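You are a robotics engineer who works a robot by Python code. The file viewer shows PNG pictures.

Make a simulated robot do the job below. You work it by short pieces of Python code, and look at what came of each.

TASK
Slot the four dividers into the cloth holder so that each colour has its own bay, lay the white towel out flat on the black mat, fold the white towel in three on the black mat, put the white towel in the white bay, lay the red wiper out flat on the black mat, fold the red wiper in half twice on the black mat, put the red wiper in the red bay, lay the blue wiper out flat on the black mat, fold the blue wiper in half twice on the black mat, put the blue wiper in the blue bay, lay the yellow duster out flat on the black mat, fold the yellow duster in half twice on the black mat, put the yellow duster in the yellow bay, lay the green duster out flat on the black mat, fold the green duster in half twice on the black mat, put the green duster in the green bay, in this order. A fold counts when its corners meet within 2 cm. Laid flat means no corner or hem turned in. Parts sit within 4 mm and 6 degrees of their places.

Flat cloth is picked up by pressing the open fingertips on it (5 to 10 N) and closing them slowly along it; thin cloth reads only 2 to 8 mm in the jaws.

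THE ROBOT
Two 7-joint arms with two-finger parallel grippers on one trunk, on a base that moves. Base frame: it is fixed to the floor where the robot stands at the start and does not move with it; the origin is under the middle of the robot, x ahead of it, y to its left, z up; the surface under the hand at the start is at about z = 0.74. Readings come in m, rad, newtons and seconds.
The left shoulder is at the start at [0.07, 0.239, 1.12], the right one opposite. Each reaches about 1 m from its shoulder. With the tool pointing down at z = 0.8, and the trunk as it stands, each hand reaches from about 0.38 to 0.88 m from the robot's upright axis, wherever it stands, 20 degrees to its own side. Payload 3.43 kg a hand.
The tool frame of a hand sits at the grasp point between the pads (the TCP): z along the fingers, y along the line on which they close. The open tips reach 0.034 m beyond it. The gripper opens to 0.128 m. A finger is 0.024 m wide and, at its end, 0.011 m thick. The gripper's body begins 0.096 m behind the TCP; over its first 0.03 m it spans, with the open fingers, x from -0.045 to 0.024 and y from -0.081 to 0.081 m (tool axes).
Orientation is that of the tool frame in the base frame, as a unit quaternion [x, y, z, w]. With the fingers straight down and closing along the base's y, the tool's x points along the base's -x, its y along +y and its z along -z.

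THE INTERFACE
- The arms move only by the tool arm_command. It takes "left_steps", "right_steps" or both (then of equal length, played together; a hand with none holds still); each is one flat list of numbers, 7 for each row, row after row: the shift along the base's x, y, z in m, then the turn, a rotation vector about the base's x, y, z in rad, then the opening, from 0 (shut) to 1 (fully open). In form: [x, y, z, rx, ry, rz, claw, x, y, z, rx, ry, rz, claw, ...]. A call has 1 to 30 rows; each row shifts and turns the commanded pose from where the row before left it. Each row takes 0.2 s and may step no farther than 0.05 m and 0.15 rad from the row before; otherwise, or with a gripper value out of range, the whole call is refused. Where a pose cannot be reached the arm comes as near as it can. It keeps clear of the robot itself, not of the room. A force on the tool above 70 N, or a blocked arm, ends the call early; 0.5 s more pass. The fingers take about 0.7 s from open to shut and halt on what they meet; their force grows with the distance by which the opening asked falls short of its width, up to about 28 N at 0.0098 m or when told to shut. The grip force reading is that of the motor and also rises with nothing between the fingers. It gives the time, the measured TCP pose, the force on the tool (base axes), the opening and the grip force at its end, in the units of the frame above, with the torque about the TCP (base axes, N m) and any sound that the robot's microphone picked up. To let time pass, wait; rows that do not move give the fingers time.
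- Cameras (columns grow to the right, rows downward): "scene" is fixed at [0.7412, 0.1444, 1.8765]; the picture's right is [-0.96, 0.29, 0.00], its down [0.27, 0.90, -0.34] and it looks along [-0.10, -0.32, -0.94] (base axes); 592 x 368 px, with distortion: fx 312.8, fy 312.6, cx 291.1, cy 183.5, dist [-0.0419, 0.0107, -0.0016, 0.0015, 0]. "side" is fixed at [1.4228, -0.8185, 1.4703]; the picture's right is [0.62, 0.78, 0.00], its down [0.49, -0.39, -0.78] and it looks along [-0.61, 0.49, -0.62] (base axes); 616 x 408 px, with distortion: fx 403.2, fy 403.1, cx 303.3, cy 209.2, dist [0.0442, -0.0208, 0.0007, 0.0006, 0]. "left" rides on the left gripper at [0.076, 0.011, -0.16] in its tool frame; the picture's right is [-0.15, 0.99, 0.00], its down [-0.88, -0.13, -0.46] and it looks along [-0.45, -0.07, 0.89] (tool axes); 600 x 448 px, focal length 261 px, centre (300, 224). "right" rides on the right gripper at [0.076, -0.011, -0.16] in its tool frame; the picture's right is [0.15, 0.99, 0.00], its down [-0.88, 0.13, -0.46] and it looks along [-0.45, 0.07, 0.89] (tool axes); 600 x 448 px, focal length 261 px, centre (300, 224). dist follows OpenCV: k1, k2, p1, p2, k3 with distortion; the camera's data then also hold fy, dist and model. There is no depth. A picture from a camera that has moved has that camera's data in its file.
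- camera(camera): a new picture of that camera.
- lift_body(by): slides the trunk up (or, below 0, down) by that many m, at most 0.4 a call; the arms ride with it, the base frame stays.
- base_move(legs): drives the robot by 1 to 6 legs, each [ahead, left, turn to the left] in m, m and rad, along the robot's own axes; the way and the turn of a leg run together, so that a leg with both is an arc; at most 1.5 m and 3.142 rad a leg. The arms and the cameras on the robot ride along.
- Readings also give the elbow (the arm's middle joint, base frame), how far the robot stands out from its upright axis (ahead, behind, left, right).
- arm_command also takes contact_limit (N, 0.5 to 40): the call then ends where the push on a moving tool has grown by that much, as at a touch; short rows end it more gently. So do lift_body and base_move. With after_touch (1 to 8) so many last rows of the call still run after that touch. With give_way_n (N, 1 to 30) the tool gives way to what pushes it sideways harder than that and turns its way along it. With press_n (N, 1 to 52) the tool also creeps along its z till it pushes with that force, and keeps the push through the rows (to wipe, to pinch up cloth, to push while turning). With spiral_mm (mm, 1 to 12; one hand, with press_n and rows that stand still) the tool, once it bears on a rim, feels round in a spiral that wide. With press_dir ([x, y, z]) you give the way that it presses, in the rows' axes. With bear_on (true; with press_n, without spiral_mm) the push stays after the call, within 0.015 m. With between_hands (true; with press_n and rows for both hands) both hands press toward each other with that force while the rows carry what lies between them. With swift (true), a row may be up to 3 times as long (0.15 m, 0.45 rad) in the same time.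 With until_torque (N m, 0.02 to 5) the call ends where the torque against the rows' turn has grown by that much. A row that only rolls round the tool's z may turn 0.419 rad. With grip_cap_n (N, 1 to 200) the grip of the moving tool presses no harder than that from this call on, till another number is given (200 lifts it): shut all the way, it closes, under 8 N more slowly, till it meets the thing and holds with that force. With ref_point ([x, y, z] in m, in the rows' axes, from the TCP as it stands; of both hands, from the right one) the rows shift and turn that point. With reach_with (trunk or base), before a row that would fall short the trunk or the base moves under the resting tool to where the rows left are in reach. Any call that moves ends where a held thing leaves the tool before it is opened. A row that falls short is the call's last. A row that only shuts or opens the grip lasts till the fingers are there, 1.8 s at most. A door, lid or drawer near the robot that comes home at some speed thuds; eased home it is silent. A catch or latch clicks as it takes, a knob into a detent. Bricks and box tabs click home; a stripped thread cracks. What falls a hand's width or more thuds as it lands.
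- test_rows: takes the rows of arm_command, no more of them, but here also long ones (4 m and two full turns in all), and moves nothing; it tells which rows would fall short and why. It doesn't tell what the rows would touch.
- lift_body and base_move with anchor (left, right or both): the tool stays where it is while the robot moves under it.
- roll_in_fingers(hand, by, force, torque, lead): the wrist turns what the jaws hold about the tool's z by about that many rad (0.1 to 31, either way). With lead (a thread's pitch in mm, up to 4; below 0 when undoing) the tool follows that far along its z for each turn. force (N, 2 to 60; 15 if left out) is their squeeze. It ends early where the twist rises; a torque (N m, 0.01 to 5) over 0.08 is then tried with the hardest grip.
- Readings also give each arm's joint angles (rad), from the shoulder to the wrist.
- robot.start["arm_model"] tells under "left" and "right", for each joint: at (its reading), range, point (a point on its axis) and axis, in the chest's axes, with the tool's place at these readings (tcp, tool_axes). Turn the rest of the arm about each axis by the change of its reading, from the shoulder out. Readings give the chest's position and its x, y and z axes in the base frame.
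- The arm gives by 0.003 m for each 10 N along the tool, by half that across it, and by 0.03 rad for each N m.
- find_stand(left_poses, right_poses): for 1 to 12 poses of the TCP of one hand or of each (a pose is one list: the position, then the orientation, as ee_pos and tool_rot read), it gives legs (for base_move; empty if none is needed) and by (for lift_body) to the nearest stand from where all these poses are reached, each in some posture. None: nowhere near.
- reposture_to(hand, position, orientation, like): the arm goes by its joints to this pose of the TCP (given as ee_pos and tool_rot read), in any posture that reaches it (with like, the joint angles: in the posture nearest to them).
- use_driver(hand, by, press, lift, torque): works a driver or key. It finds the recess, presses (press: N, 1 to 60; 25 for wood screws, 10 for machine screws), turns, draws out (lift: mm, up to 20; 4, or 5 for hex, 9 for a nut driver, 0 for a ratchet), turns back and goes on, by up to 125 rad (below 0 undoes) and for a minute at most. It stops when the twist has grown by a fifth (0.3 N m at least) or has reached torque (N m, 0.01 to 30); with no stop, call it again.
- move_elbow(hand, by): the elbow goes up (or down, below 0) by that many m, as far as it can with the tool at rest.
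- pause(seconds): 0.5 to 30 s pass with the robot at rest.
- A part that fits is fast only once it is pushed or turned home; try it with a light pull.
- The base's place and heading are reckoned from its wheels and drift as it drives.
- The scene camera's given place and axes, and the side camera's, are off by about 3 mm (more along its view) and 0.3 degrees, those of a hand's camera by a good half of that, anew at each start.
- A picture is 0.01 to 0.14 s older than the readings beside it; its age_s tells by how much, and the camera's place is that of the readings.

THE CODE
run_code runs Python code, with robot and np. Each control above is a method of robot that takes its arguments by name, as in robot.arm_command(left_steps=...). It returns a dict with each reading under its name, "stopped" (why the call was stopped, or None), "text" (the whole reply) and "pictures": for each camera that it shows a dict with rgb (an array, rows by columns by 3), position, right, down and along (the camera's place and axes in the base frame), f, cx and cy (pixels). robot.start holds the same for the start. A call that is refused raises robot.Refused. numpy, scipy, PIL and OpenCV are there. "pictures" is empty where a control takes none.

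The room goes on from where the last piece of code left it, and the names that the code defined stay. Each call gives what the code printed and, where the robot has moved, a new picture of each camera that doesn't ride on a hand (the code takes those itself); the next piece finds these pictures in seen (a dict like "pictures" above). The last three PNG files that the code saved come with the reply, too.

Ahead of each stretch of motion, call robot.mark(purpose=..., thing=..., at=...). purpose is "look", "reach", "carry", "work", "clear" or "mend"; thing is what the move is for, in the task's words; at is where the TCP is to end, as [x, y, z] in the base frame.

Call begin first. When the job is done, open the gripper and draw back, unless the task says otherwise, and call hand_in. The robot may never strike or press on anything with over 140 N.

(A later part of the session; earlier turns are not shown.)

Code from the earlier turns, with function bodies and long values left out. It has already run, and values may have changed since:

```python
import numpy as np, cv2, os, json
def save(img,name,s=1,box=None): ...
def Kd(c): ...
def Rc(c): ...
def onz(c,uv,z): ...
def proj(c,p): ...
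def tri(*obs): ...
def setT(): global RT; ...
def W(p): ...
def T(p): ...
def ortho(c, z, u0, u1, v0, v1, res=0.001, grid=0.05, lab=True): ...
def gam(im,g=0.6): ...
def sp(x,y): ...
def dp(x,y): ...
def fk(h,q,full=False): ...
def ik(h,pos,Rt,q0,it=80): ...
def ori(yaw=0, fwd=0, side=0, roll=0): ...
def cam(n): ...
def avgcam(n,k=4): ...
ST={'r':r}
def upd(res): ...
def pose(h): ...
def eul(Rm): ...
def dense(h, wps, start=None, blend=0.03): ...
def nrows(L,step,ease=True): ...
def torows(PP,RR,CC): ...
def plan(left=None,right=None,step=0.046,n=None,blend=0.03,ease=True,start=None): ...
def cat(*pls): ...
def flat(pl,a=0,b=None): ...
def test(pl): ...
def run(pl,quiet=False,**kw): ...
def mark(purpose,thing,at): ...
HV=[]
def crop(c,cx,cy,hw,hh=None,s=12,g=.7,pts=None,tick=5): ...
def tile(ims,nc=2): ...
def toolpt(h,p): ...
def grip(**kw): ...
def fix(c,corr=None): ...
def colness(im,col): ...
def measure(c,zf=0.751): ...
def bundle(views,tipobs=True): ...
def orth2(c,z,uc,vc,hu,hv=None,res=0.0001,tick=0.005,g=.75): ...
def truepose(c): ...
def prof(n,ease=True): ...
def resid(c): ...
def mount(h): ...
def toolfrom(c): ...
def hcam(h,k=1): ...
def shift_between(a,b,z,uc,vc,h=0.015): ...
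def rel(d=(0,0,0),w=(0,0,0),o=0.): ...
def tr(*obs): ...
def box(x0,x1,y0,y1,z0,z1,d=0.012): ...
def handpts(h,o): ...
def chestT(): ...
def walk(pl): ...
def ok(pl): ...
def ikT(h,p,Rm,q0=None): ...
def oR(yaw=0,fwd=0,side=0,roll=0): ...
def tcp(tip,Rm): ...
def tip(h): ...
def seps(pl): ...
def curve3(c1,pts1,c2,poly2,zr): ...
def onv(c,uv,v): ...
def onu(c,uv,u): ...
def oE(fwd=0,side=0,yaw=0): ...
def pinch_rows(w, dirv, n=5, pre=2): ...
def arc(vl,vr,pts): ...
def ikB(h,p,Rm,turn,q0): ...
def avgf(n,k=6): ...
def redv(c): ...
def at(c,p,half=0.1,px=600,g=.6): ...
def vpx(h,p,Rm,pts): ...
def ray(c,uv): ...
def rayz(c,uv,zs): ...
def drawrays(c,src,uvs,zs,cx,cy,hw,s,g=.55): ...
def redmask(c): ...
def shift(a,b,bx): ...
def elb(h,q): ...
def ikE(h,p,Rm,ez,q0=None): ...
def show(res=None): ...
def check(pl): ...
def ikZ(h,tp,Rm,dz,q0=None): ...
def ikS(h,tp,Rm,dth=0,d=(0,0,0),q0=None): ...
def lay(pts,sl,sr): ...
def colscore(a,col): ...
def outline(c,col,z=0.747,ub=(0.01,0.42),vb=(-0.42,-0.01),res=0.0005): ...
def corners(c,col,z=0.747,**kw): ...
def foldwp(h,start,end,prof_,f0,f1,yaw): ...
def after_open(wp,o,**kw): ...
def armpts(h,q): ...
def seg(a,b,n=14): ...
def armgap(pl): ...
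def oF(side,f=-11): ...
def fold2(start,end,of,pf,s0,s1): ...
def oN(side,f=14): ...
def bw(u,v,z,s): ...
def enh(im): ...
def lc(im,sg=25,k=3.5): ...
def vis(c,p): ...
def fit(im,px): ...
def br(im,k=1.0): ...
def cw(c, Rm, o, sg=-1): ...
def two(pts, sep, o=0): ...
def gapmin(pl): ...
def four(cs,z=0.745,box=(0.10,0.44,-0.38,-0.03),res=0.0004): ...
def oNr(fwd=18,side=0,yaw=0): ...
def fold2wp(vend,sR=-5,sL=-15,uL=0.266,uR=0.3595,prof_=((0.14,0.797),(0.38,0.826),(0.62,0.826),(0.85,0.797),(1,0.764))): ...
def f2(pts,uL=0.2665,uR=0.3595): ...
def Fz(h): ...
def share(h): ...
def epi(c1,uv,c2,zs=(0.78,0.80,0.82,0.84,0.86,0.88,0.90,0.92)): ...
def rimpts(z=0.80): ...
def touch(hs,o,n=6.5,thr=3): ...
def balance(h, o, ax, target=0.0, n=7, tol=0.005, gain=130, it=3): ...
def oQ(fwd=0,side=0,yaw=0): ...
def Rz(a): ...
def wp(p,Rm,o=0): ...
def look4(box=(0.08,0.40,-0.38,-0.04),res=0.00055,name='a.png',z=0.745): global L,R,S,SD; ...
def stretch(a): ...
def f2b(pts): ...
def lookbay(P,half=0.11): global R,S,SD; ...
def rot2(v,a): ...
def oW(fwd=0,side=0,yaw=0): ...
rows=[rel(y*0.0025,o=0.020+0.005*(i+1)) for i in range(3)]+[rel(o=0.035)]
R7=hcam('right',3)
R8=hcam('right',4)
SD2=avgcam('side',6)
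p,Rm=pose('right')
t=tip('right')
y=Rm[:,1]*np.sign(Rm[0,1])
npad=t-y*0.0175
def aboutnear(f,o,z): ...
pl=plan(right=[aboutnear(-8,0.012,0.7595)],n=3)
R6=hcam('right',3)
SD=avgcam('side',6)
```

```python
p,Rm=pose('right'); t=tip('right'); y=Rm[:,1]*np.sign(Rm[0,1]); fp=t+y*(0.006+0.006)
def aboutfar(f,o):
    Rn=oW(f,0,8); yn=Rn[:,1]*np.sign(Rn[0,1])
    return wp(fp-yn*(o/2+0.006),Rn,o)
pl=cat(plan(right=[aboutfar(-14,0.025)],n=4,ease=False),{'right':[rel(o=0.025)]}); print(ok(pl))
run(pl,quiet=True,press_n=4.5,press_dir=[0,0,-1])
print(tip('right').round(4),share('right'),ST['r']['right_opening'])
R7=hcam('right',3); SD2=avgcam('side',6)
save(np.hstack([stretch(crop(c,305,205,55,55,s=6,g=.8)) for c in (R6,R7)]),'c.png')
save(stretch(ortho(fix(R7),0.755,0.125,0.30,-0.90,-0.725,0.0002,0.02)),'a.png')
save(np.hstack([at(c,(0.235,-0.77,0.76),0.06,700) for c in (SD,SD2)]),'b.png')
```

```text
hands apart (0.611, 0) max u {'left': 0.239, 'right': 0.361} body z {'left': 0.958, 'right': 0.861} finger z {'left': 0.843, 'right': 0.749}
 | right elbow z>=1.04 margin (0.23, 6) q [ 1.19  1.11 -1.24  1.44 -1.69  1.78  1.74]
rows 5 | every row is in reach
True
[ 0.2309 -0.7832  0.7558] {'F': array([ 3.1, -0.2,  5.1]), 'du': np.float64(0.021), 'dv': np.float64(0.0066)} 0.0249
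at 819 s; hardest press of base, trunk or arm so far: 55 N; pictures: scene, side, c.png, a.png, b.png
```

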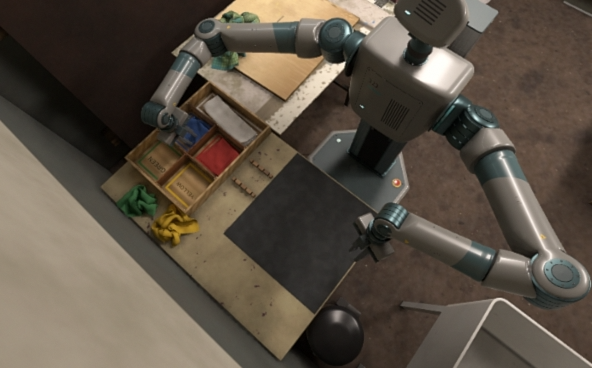

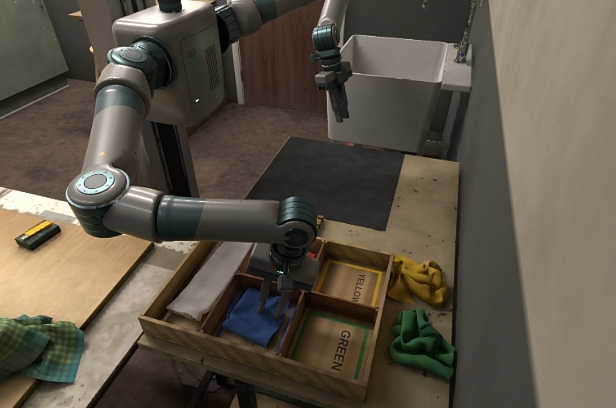

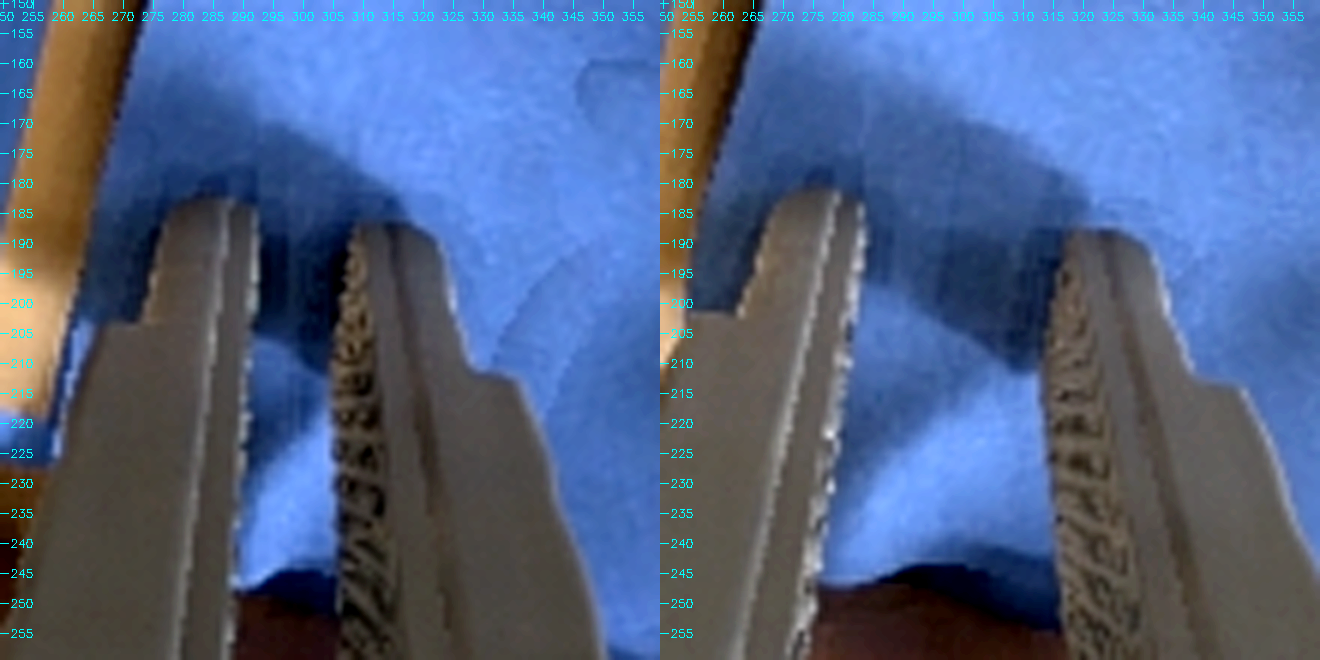

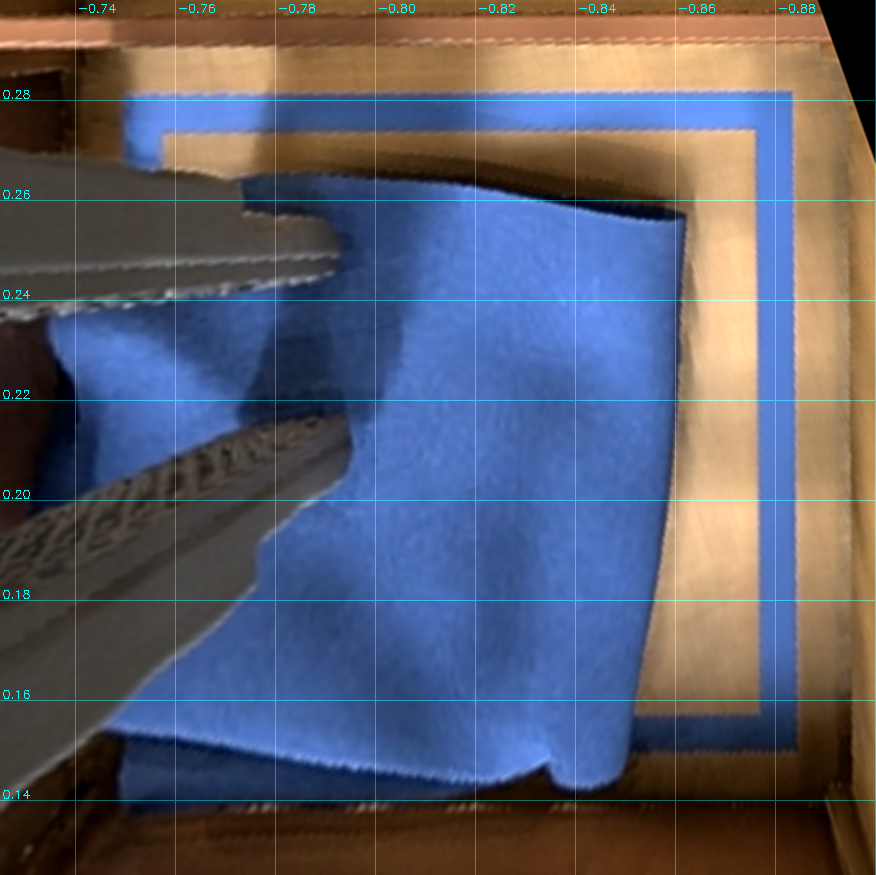

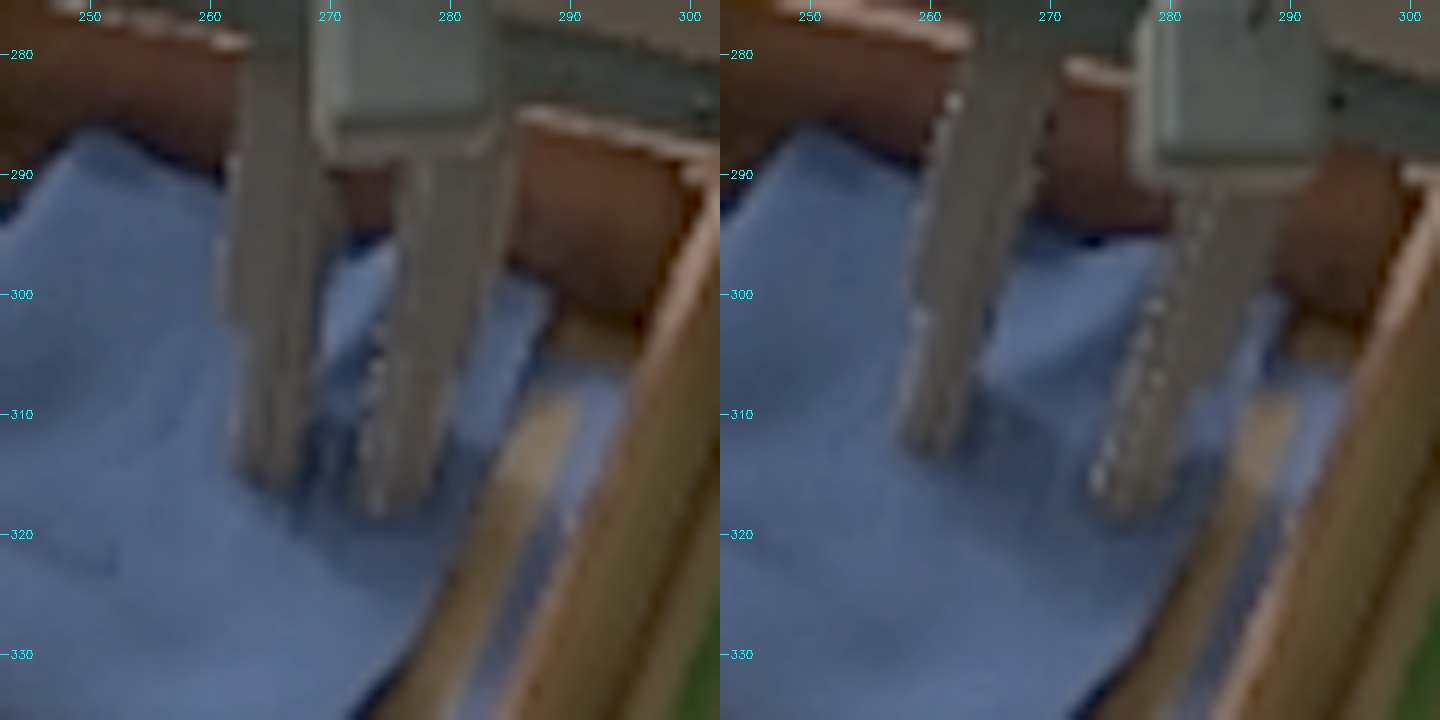

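```python
mark('clear','blue wiper',tcp((0.226,-0.783,0.775),oW(-8,0,8)))
t=tip('right')
pl=plan(right=[wp(t+(0,0,0.018),oW(-9,0,8),0.025)],n=3); run(pl,quiet=True)
R8=hcam('right',4); SD2=avgcam('side',6)
print(tip('right').round(4),share('right'),ST['r']['right_opening'])
save(np.hstack([stretch(crop(c,305,205,55,55,s=6,g=.8)) for c in (R7,R8)]),'c.png')
save(stretch(ortho(fix(R8),0.755,0.125,0.30,-0.90,-0.725,0.0002,0.02)),'a.png')
save(at(SD2,(0.225,-0.78,0.76),0.08,700),'b.png')
```

```text
code250:5: RuntimeWarning: divide by zero encountered in scalar divide
  Mt=M-np.cross(d,F); return dict(F=F.round(1),du=round(-Mt[1]/F[2],4),dv=round(Mt[0]/F[2],4))
[ 0.2285 -0.7851  0.7721] {'F': array([0.4, 0.7, 0. ]), 'du': np.float64(-inf), 'dv': np.float64(-inf)} 0.0249
at 821 s; hardest press of base, trunk or arm so far: 55 N; pictures: scene, side, c.png, a.png, b.png
```

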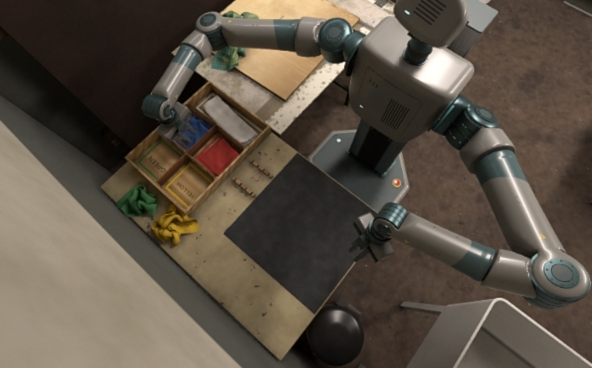

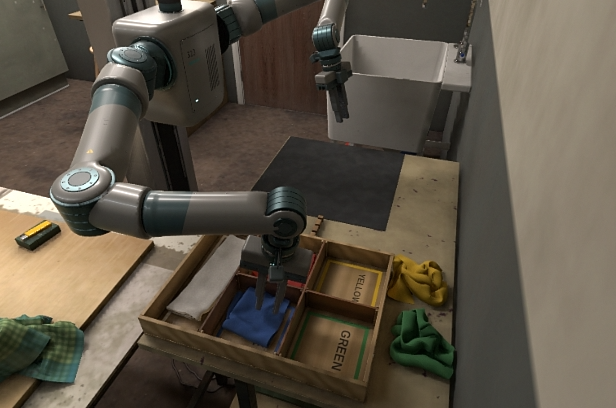

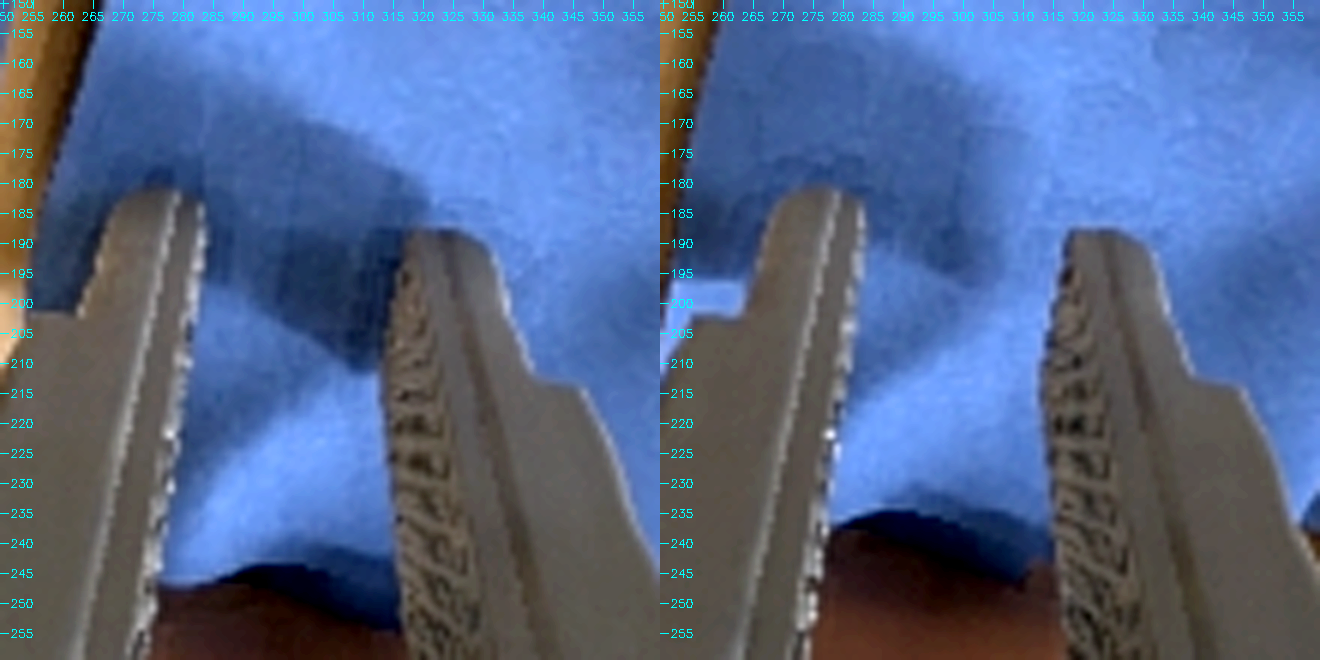

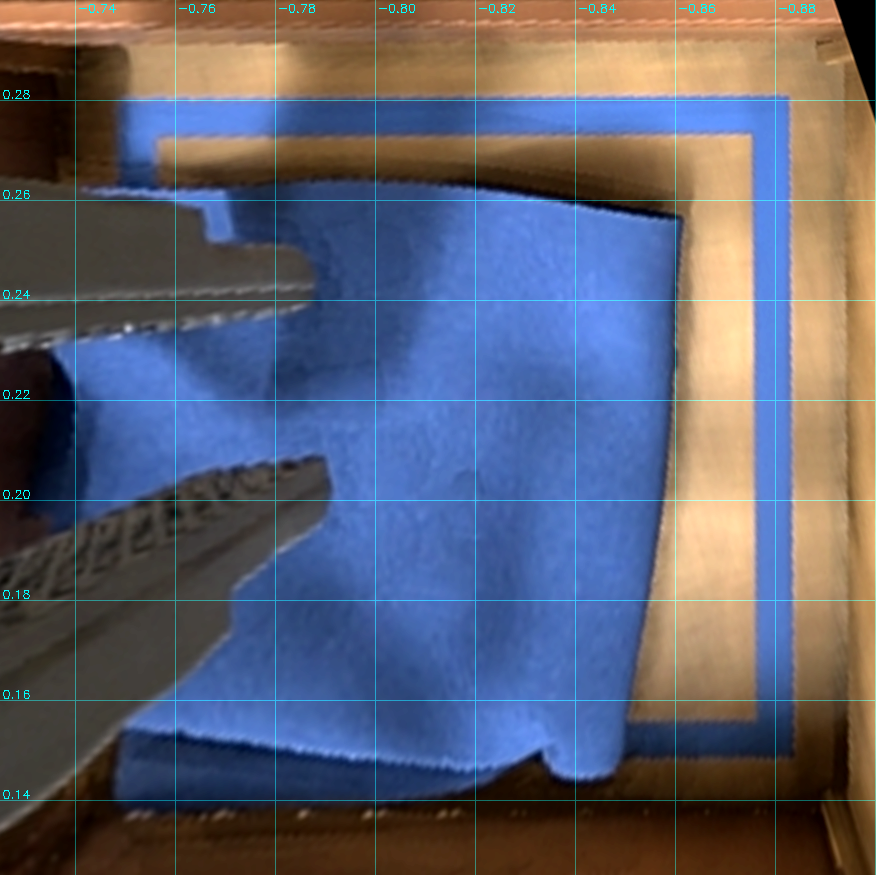

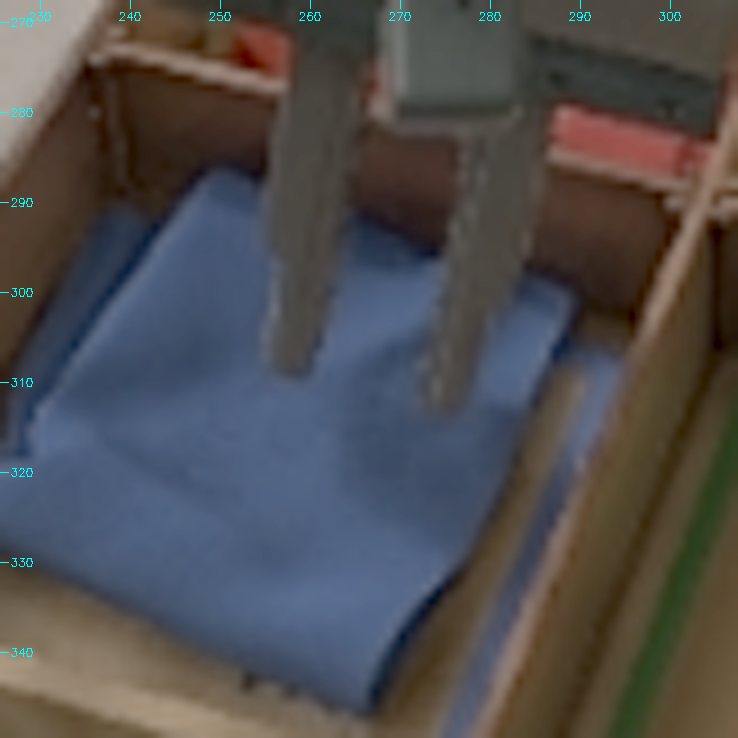

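```python
Rm=oR(-70,0,0)
pl=plan(right=[wp((0.228,-0.785,0.80),oW(-5,0,10),0.027),wp((0.225,-0.775,0.825),Rm,0.030)],step=0.03); print(ok(pl))
mark('clear','blue wiper',tcp((0.225,-0.775,0.825),Rm))
run(pl,quiet=True)
R8=hcam('right',5); SD=avgcam('side',8); S=avgcam('scene',8)
save(np.hstack([stretch(ortho(fix(R8),0.755,0.125,0.30,-0.90,-0.715,0.00025,0.02)),cv2.resize(at(SD,(0.215,-0.79,0.76),0.09,700),(700,700))]),'a.png')
save(np.hstack([cv2.resize(at(c,(0.51,-0.58,0.76),0.12,700),(700,700)) for c in (S,SD)]),'b.png')
save(np.hstack([cv2.resize(at(HV[i],(0.51,-0.56,0.76),0.12,700),(600,600)) for i in (174,80,84)]),'c.png')
```

```text
hands apart (0.601, 5) max u {'left': 0.239, 'right': 0.348} body z {'left': 0.957, 'right': 0.886} finger z {'left': 0.842, 'right': 0.767}
 | right elbow z>=1.04 margin (0.27, 6) q [ 1.22  1.27 -1.15  1.71 -1.66  1.66  1.62]
rows 5 | every row is in reach
True
at 822 s; hardest press of base, trunk or arm so far: 55 N; pictures: scene, side, a.png, b.png, c.png
```

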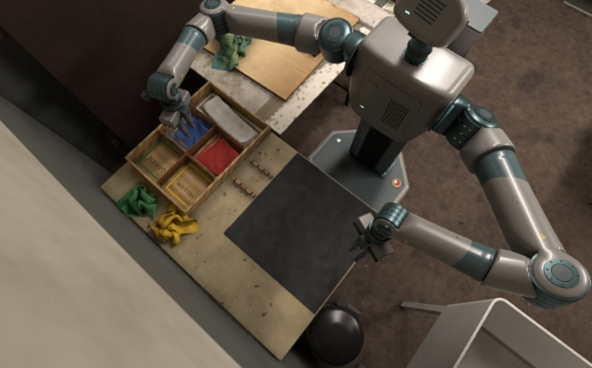

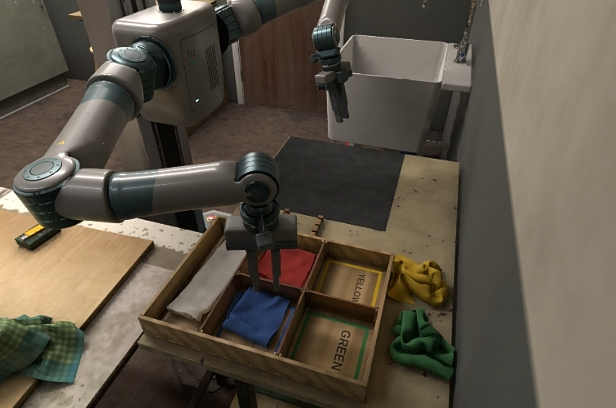

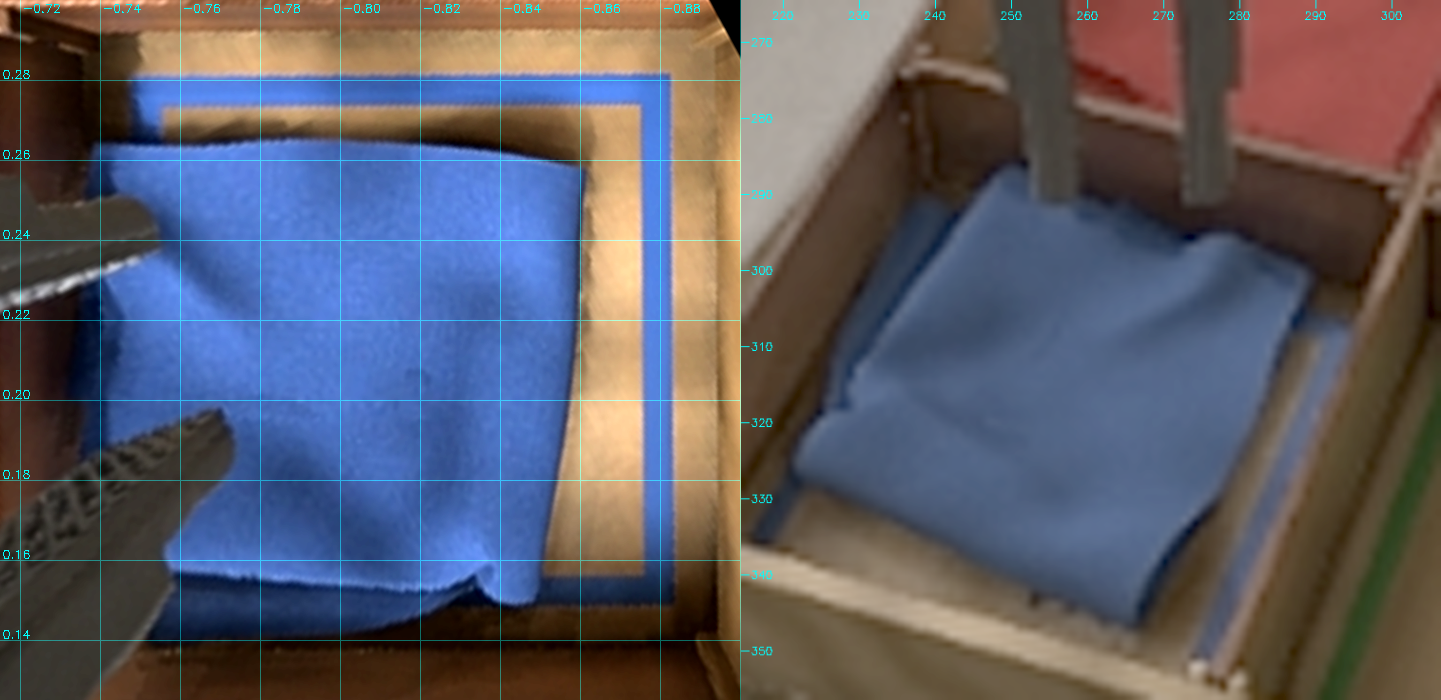

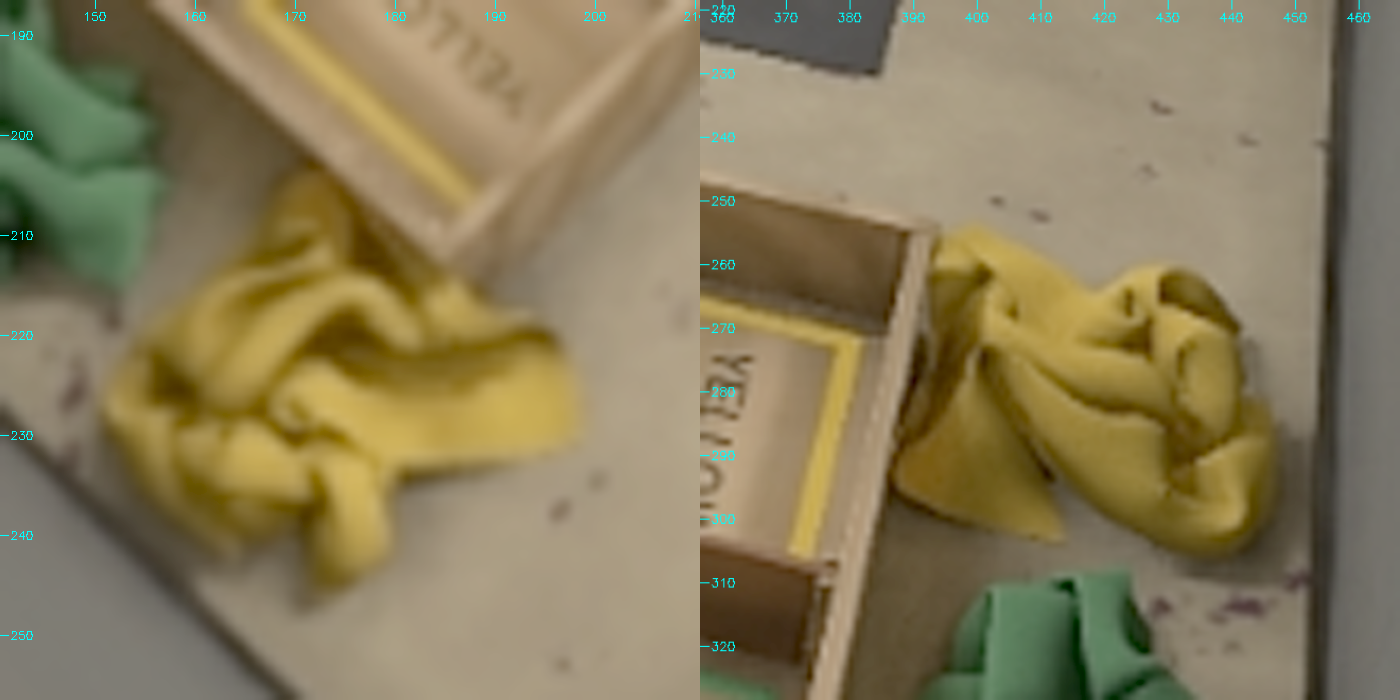

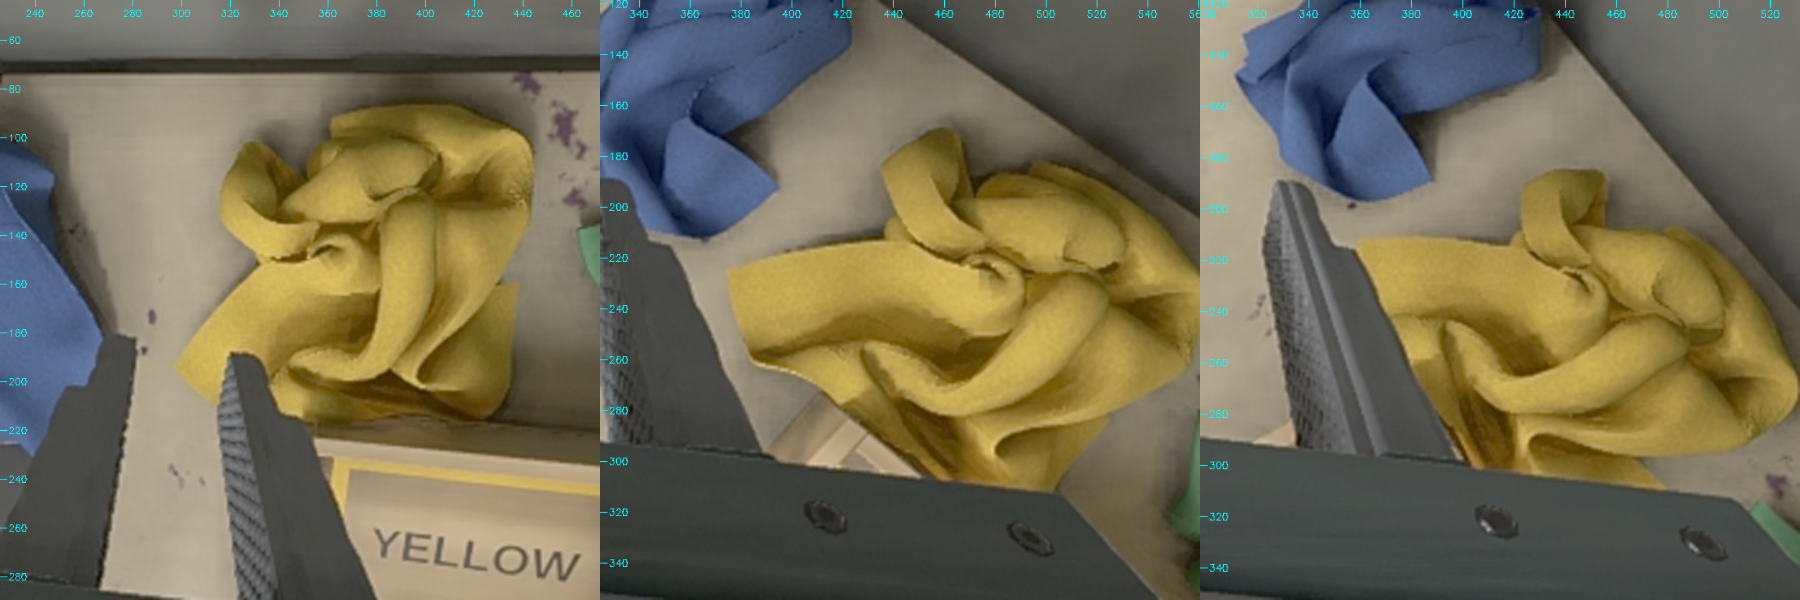

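```python
uv=proj(fix(R8),W((0.264,-0.7385,0.755))); print(uv, tr((R8,uv),(SD,(289.4,300.0))))
save(np.hstack([stretch(ortho(fix(HV[i]),0.742,0.42,0.60,-0.64,-0.46,0.0003,0.02)) for i in (174,80)]+[stretch(ortho(S,0.742,0.42,0.60,-0.64,-0.46,0.0003,0.02))]),'a.png')
```

```text
[251.7904 184.2429] (array([ 0.2626, -0.7428,  0.763 ]), [1.72, 0.8])
at 822 s; hardest press of base, trunk or arm so far: 55 N; pictures: a.png
```

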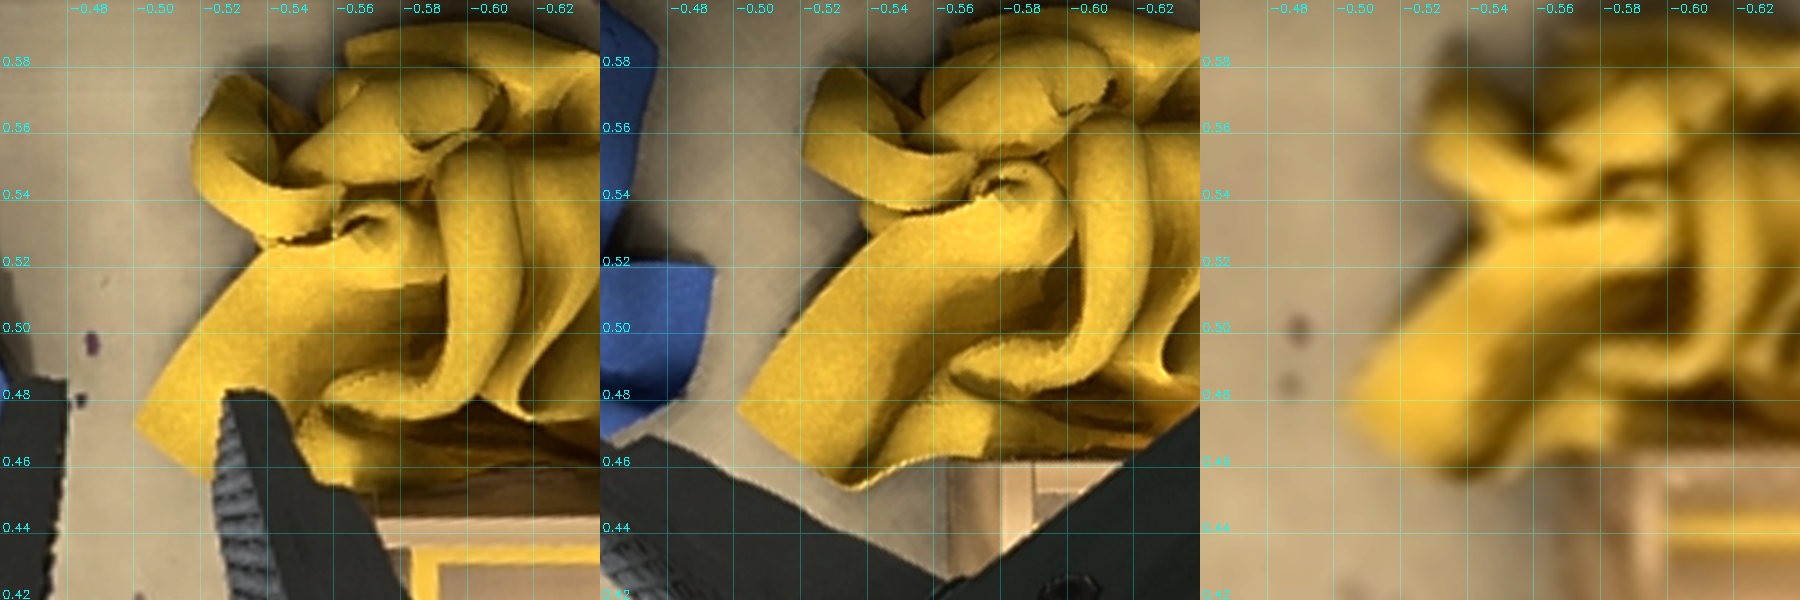

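```python
Rm=oR(-35,0,-1.1)
pl=plan(right=[wp((0.30,-0.70,0.85),oR(-58,0,0),0.030),wp((0.45,-0.535,0.85),oR(-38,0,-1.1),0.030),wp((0.478,-0.517,0.785),Rm,0.030)],blend=0.04); print(ok(pl))
mark('reach','yellow duster',tcp((0.481,-0.518,0.742),Rm))
run(pl,quiet=True)
R=hcam('right',4); SD=avgcam('side',6)
save(np.hstack([stretch(ortho(fix(R),0.742,0.43,0.55,-0.59,-0.47,0.0002,0.01)),cv2.resize(at(R,(0.49,-0.53,0.745),0.07,600),(600,600))]),'a.png')
```

```text
hands apart (0.441, 9) max u {'left': 0.239, 'right': 0.583} body z {'left': 0.958, 'right': 0.913} finger z {'left': 0.843, 'right': 0.784}
 | right elbow z>=1.04 margin (0.22, 6) q [ 1.39  0.4  -1.27  0.84 -1.86  1.64  1.01]
rows 11 | every row is in reach
True
Traceback (most recent call last):
  File "code378", line 6, in <module>
    save(np.hstack([stretch(ortho(fix(R),0.742,0.43,0.55,-0.59,-0.47,0.0002,0.01)),cv2.resize(at(R,(0.49,-0.53,0.745),0.07,600),(600,600))]),'a.png')
         ~~~~~~~~~^^^^^^^^^^^^^^^^^^^^^^^^^^^^^^^^^^^^^^^^^^^^^^^^^^^^^^^^^^^^^^^^^^^^^^^^^^^^^^^^^^^^^^^^^^^^^^^^^^^^^^^^^^^^^^^^^^^^^^^^^^
ValueError: all the input array dimensions except for the concatenation axis must match exactly, but along dimension 0, the array at index 0 has size 601 and the array at index 1 has size 600
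at 825 s; hardest press of base, trunk or arm so far: 55 N; pictures: scene, side
```

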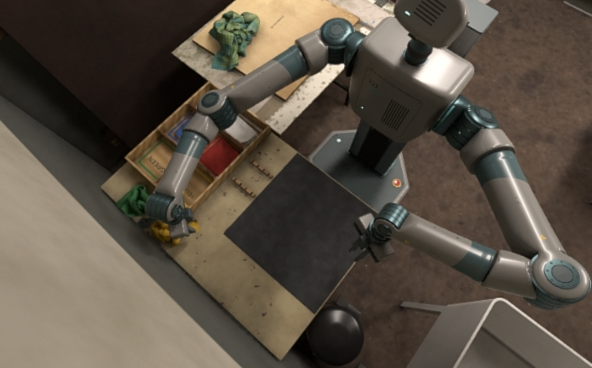

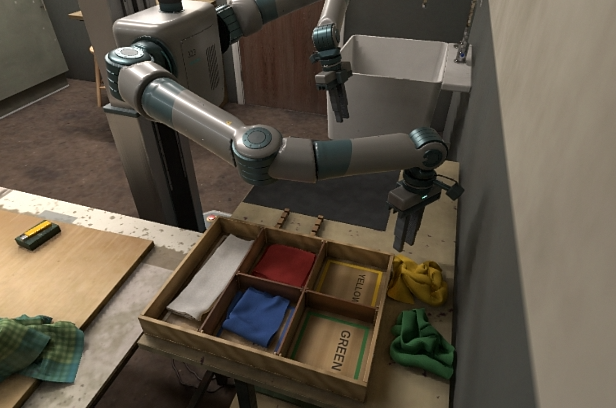

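```python
def hs(*ims,H=600): return np.hstack([cv2.resize(i,(int(round(i.shape[1]*H/i.shape[0])),H),interpolation=cv2.INTER_AREA if i.shape[0]>H else cv2.INTER_CUBIC) for i in ims])
save(hs(stretch(ortho(fix(R),0.742,0.43,0.55,-0.59,-0.47,0.0002,0.01)),at(R,(0.49,-0.53,0.745),0.07,600),at(SD,(0.49,-0.53,0.745),0.05,600)),'a.png')
print(tip('right'))
```

```text
[ 0.4773 -0.5171  0.7837]
at 825 s; hardest press of base, trunk or arm so far: 55 N; pictures: a.png
```

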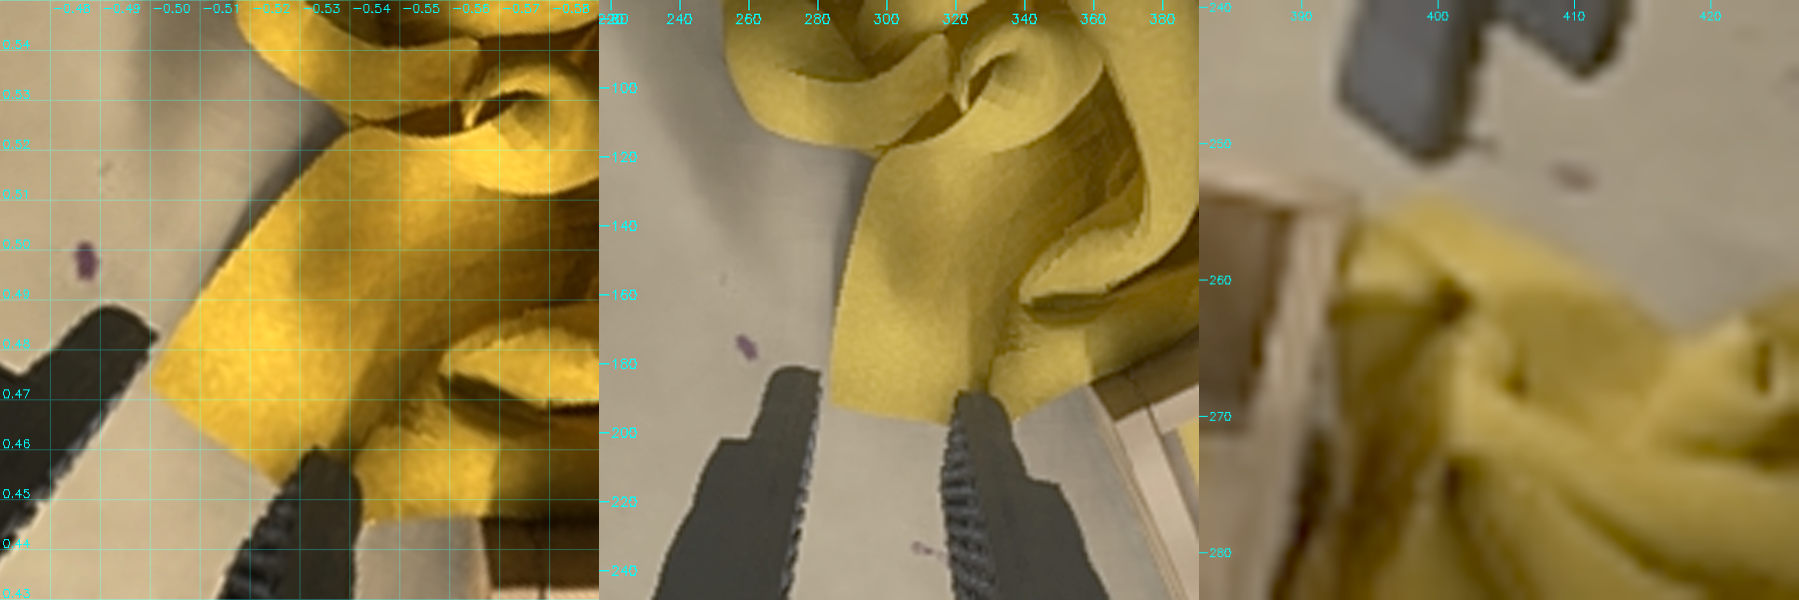

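```python
Rm=oR(-32,0,-1.1); nY=np.array([0.53,0.848,0])
pl=plan(right=[wp((0.4803,-0.5165,0.762),Rm,0.028),wp((0.4803,-0.5165,0.7465),Rm,0.028)],step=0.018,blend=0.01); print(ok(pl))
run(pl,quiet=True); touch(['right'],0.028,n=6.5,thr=4)
R=hcam('right',3)
save(hs(stretch(ortho(fix(R),0.742,0.43,0.55,-0.59,-0.47,0.0002,0.01)),at(R,(0.48,-0.52,0.745),0.05,600)),'a.png')
```

```text
hands apart (0.44, 3) max u {'left': 0.239, 'right': 0.587} body z {'left': 0.957, 'right': 0.875} finger z {'left': 0.842, 'right': 0.746}
 | right elbow z>=1.03 margin (0.36, 6) q [ 1.35  0.39 -1.28  0.8  -1.87  1.59  0.93]
rows 3 | every row is in reach
True
right {'F': array([ 1.1, -0.3,  5.9]), 'du': np.float64(-0.013), 'dv': np.float64(-0.0176)} [ 0.479  -0.517   0.7407]
at 827 s; hardest press of base, trunk or arm so far: 55 N; pictures: scene, side, a.png
```

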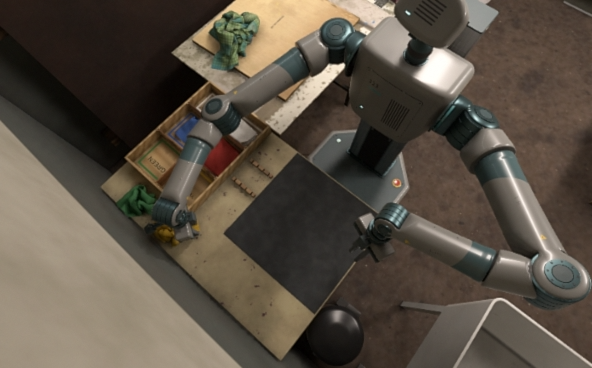

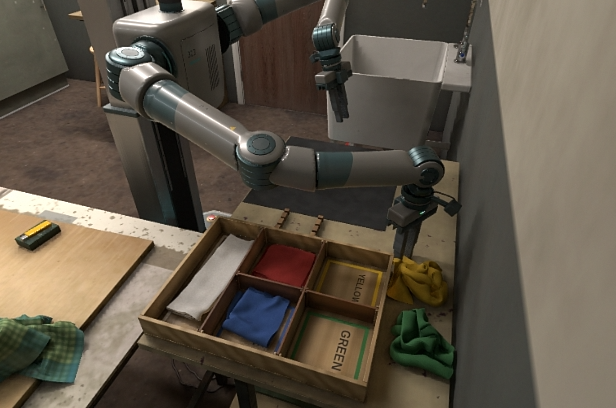

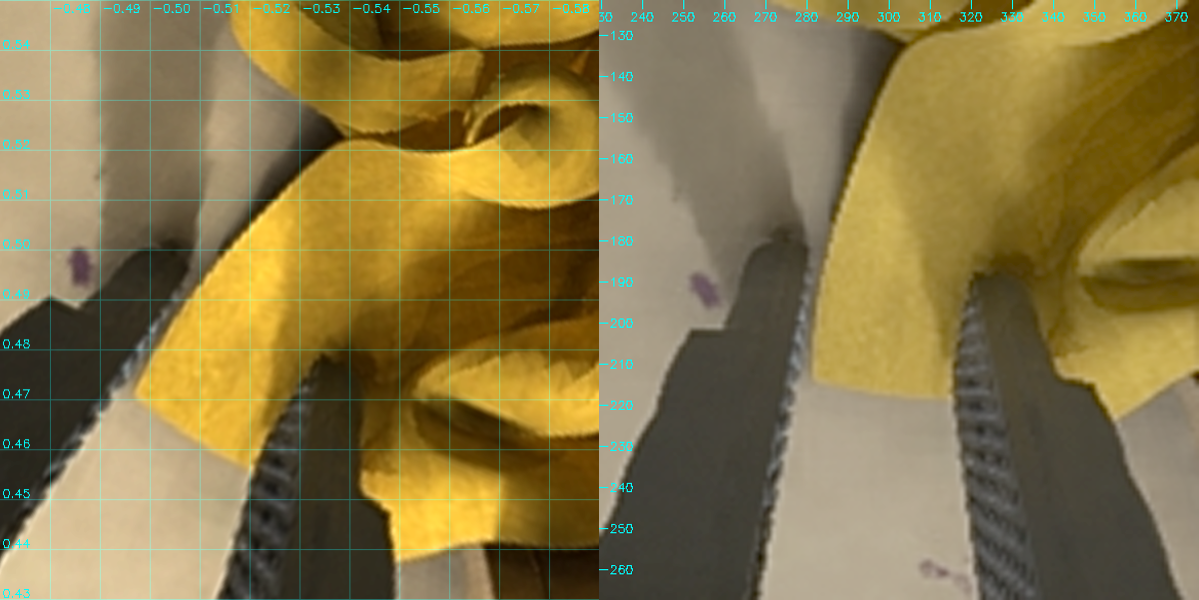

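```python
ax=np.array([0.848,-0.53,0]); w=-1.5*ax
d=-np.cross(np.radians(w),[0,0,-0.034])
run({'right':[rel(d,w,0.028),rel(o=0.028),rel(o=0.028)]},quiet=True,press_n=6.5,press_dir=[0,0,-1])
s=share('right'); print(s,s['du']*0.53+s['dv']*0.848,tip('right').round(4))
mark('work','yellow duster',tcp((0.486,-0.506,0.742),Rm))
run({'right':pinch_rows(0.028,nY,n=6,pre=0)},quiet=True,press_n=6.5,press_dir=[0,0,-1])
print(ST['r']['right_opening'],share('right'),tip('right').round(4))
R=hcam('right',3)
save(hs(stretch(ortho(fix(R),0.742,0.43,0.55,-0.59,-0.47,0.0002,0.01)),at(R,(0.485,-0.51,0.745),0.05,600)),'a.png')
```

```text
{'F': array([-0.9,  0.4,  4.9]), 'du': np.float64(-0.0001), 'dv': np.float64(0.0133)} 0.0112254 [ 0.4796 -0.5161  0.741 ]
0.0021 {'F': array([-1.2, -0.6,  5.7]), 'du': np.float64(-0.0023), 'dv': np.float64(0.0076)} [ 0.4866 -0.5053  0.7415]
at 830 s; hardest press of base, trunk or arm so far: 55 N; pictures: scene, side, a.png
```

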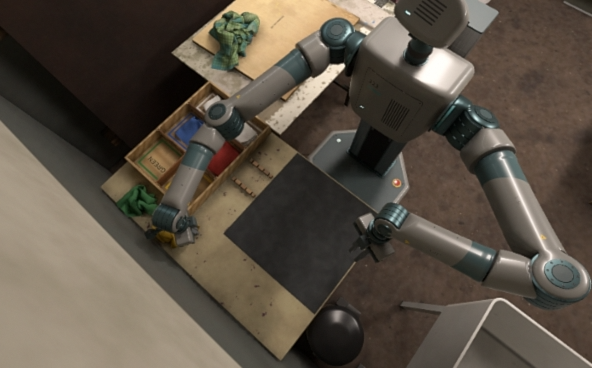

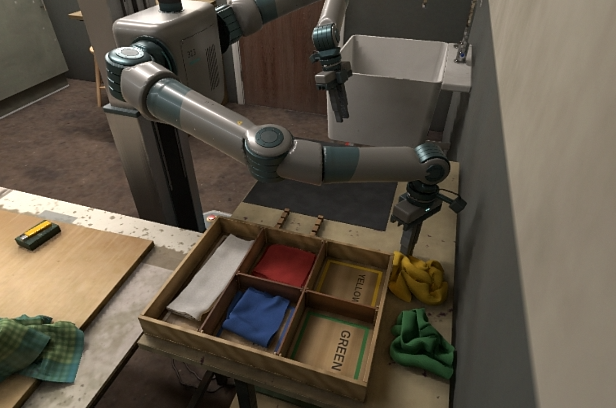

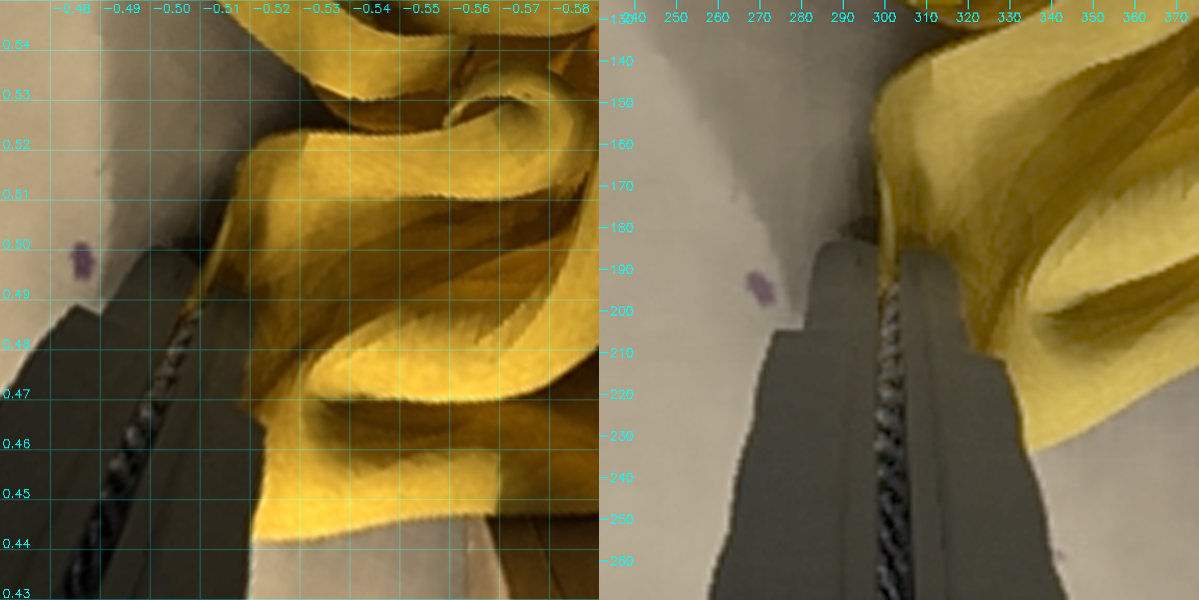

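```python
import linecache
ks=sorted([k for k in linecache.cache if str(k).startswith('code') and str(k)[4:].isdigit()],key=lambda k:int(k[4:]))
SRC={int(k[4:]):''.join(linecache.cache[k][2]) for k in ks if len(linecache.cache[k])>2}
t=tip('right')
p0={'right':[rel((0,0,0.004),o=0)]*2+[rel((0,0,0.008),o=0)]}
mark('carry','yellow duster',tcp((0.37,-0.30,1.10),oE(20,0)))
run(p0,quiet=True); print(ST['r']['right_opening'])
wr=[wp((0.487,-0.503,0.82),oR(-28,3,0)),wp((0.48,-0.495,0.95),ori(0,12,0,-170)),wp((0.445,-0.44,1.07),ori(0,18,0,-125)),wp((0.372,-0.305,1.10),oE(20,4))]
Rl=oE(0,-60)
wl=[wp((0.25,-0.05,0.89),ori(0,8,-20,-50),0.025),wp((0.335,-0.10,0.915),Rl,0.025)]
pl=plan(left=wl,right=wr,step=0.036,blend=0.04); print(len(pl['right']),armgap(pl).min(),gapmin(pl))
good=ok(pl)
```

```text
0.0021
23 0.441 0.2529695438585573
hands apart (0.253, 23) max u {'left': 0.418, 'right': 0.597} body z {'left': 0.92, 'right': 0.879} finger z {'left': 0.842, 'right': 0.752}
 | left elbow z>=1.07 margin (0.18, 4) q [ 1.43  0.9  -1.51  1.57  2.44 -0.97 -1.23] | right elbow z>=1.03 margin (0.21, 6) q [ 1.8   0.38 -1.23  1.55 -1.67  1.8  -0.43]
rows 23 | every row is in reach
at 831 s; hardest press of base, trunk or arm so far: 55 N; pictures: scene, side
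```

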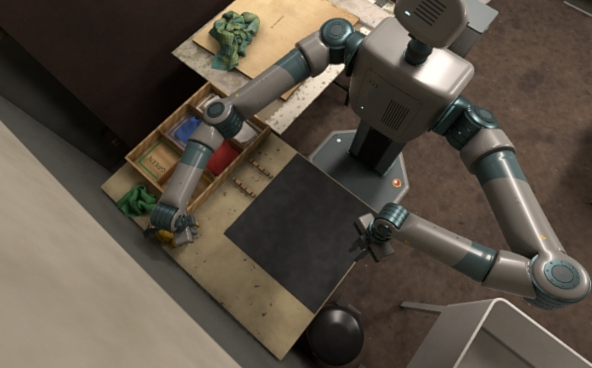

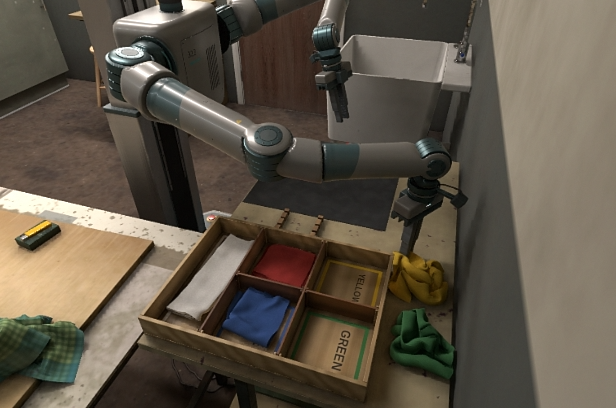

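```python
run(pl,quiet=True); upd(robot.pause(seconds=1.2)); print(ST['r']['right_opening'],tip('right'),tip('left'))
SD=avgcam('side',2); R=hcam('right',2); S=avgcam('scene',2); L=hcam('left',2)
save(np.hstack([gam(L['rgb'],.7),gam(R['rgb'],.7)]),'a.png',1.5)
save(hs(at(SD,(0.37,-0.29,0.93),0.2,900),at(S,(0.37,-0.29,0.93),0.15,900),H=850),'b.png')
```

```text
0.0021 [ 0.3727 -0.3039  1.1016] [ 0.3345 -0.0987  0.915 ]
at 839 s; hardest press of base, trunk or arm so far: 55 N; pictures: scene, side, a.png, b.png
```

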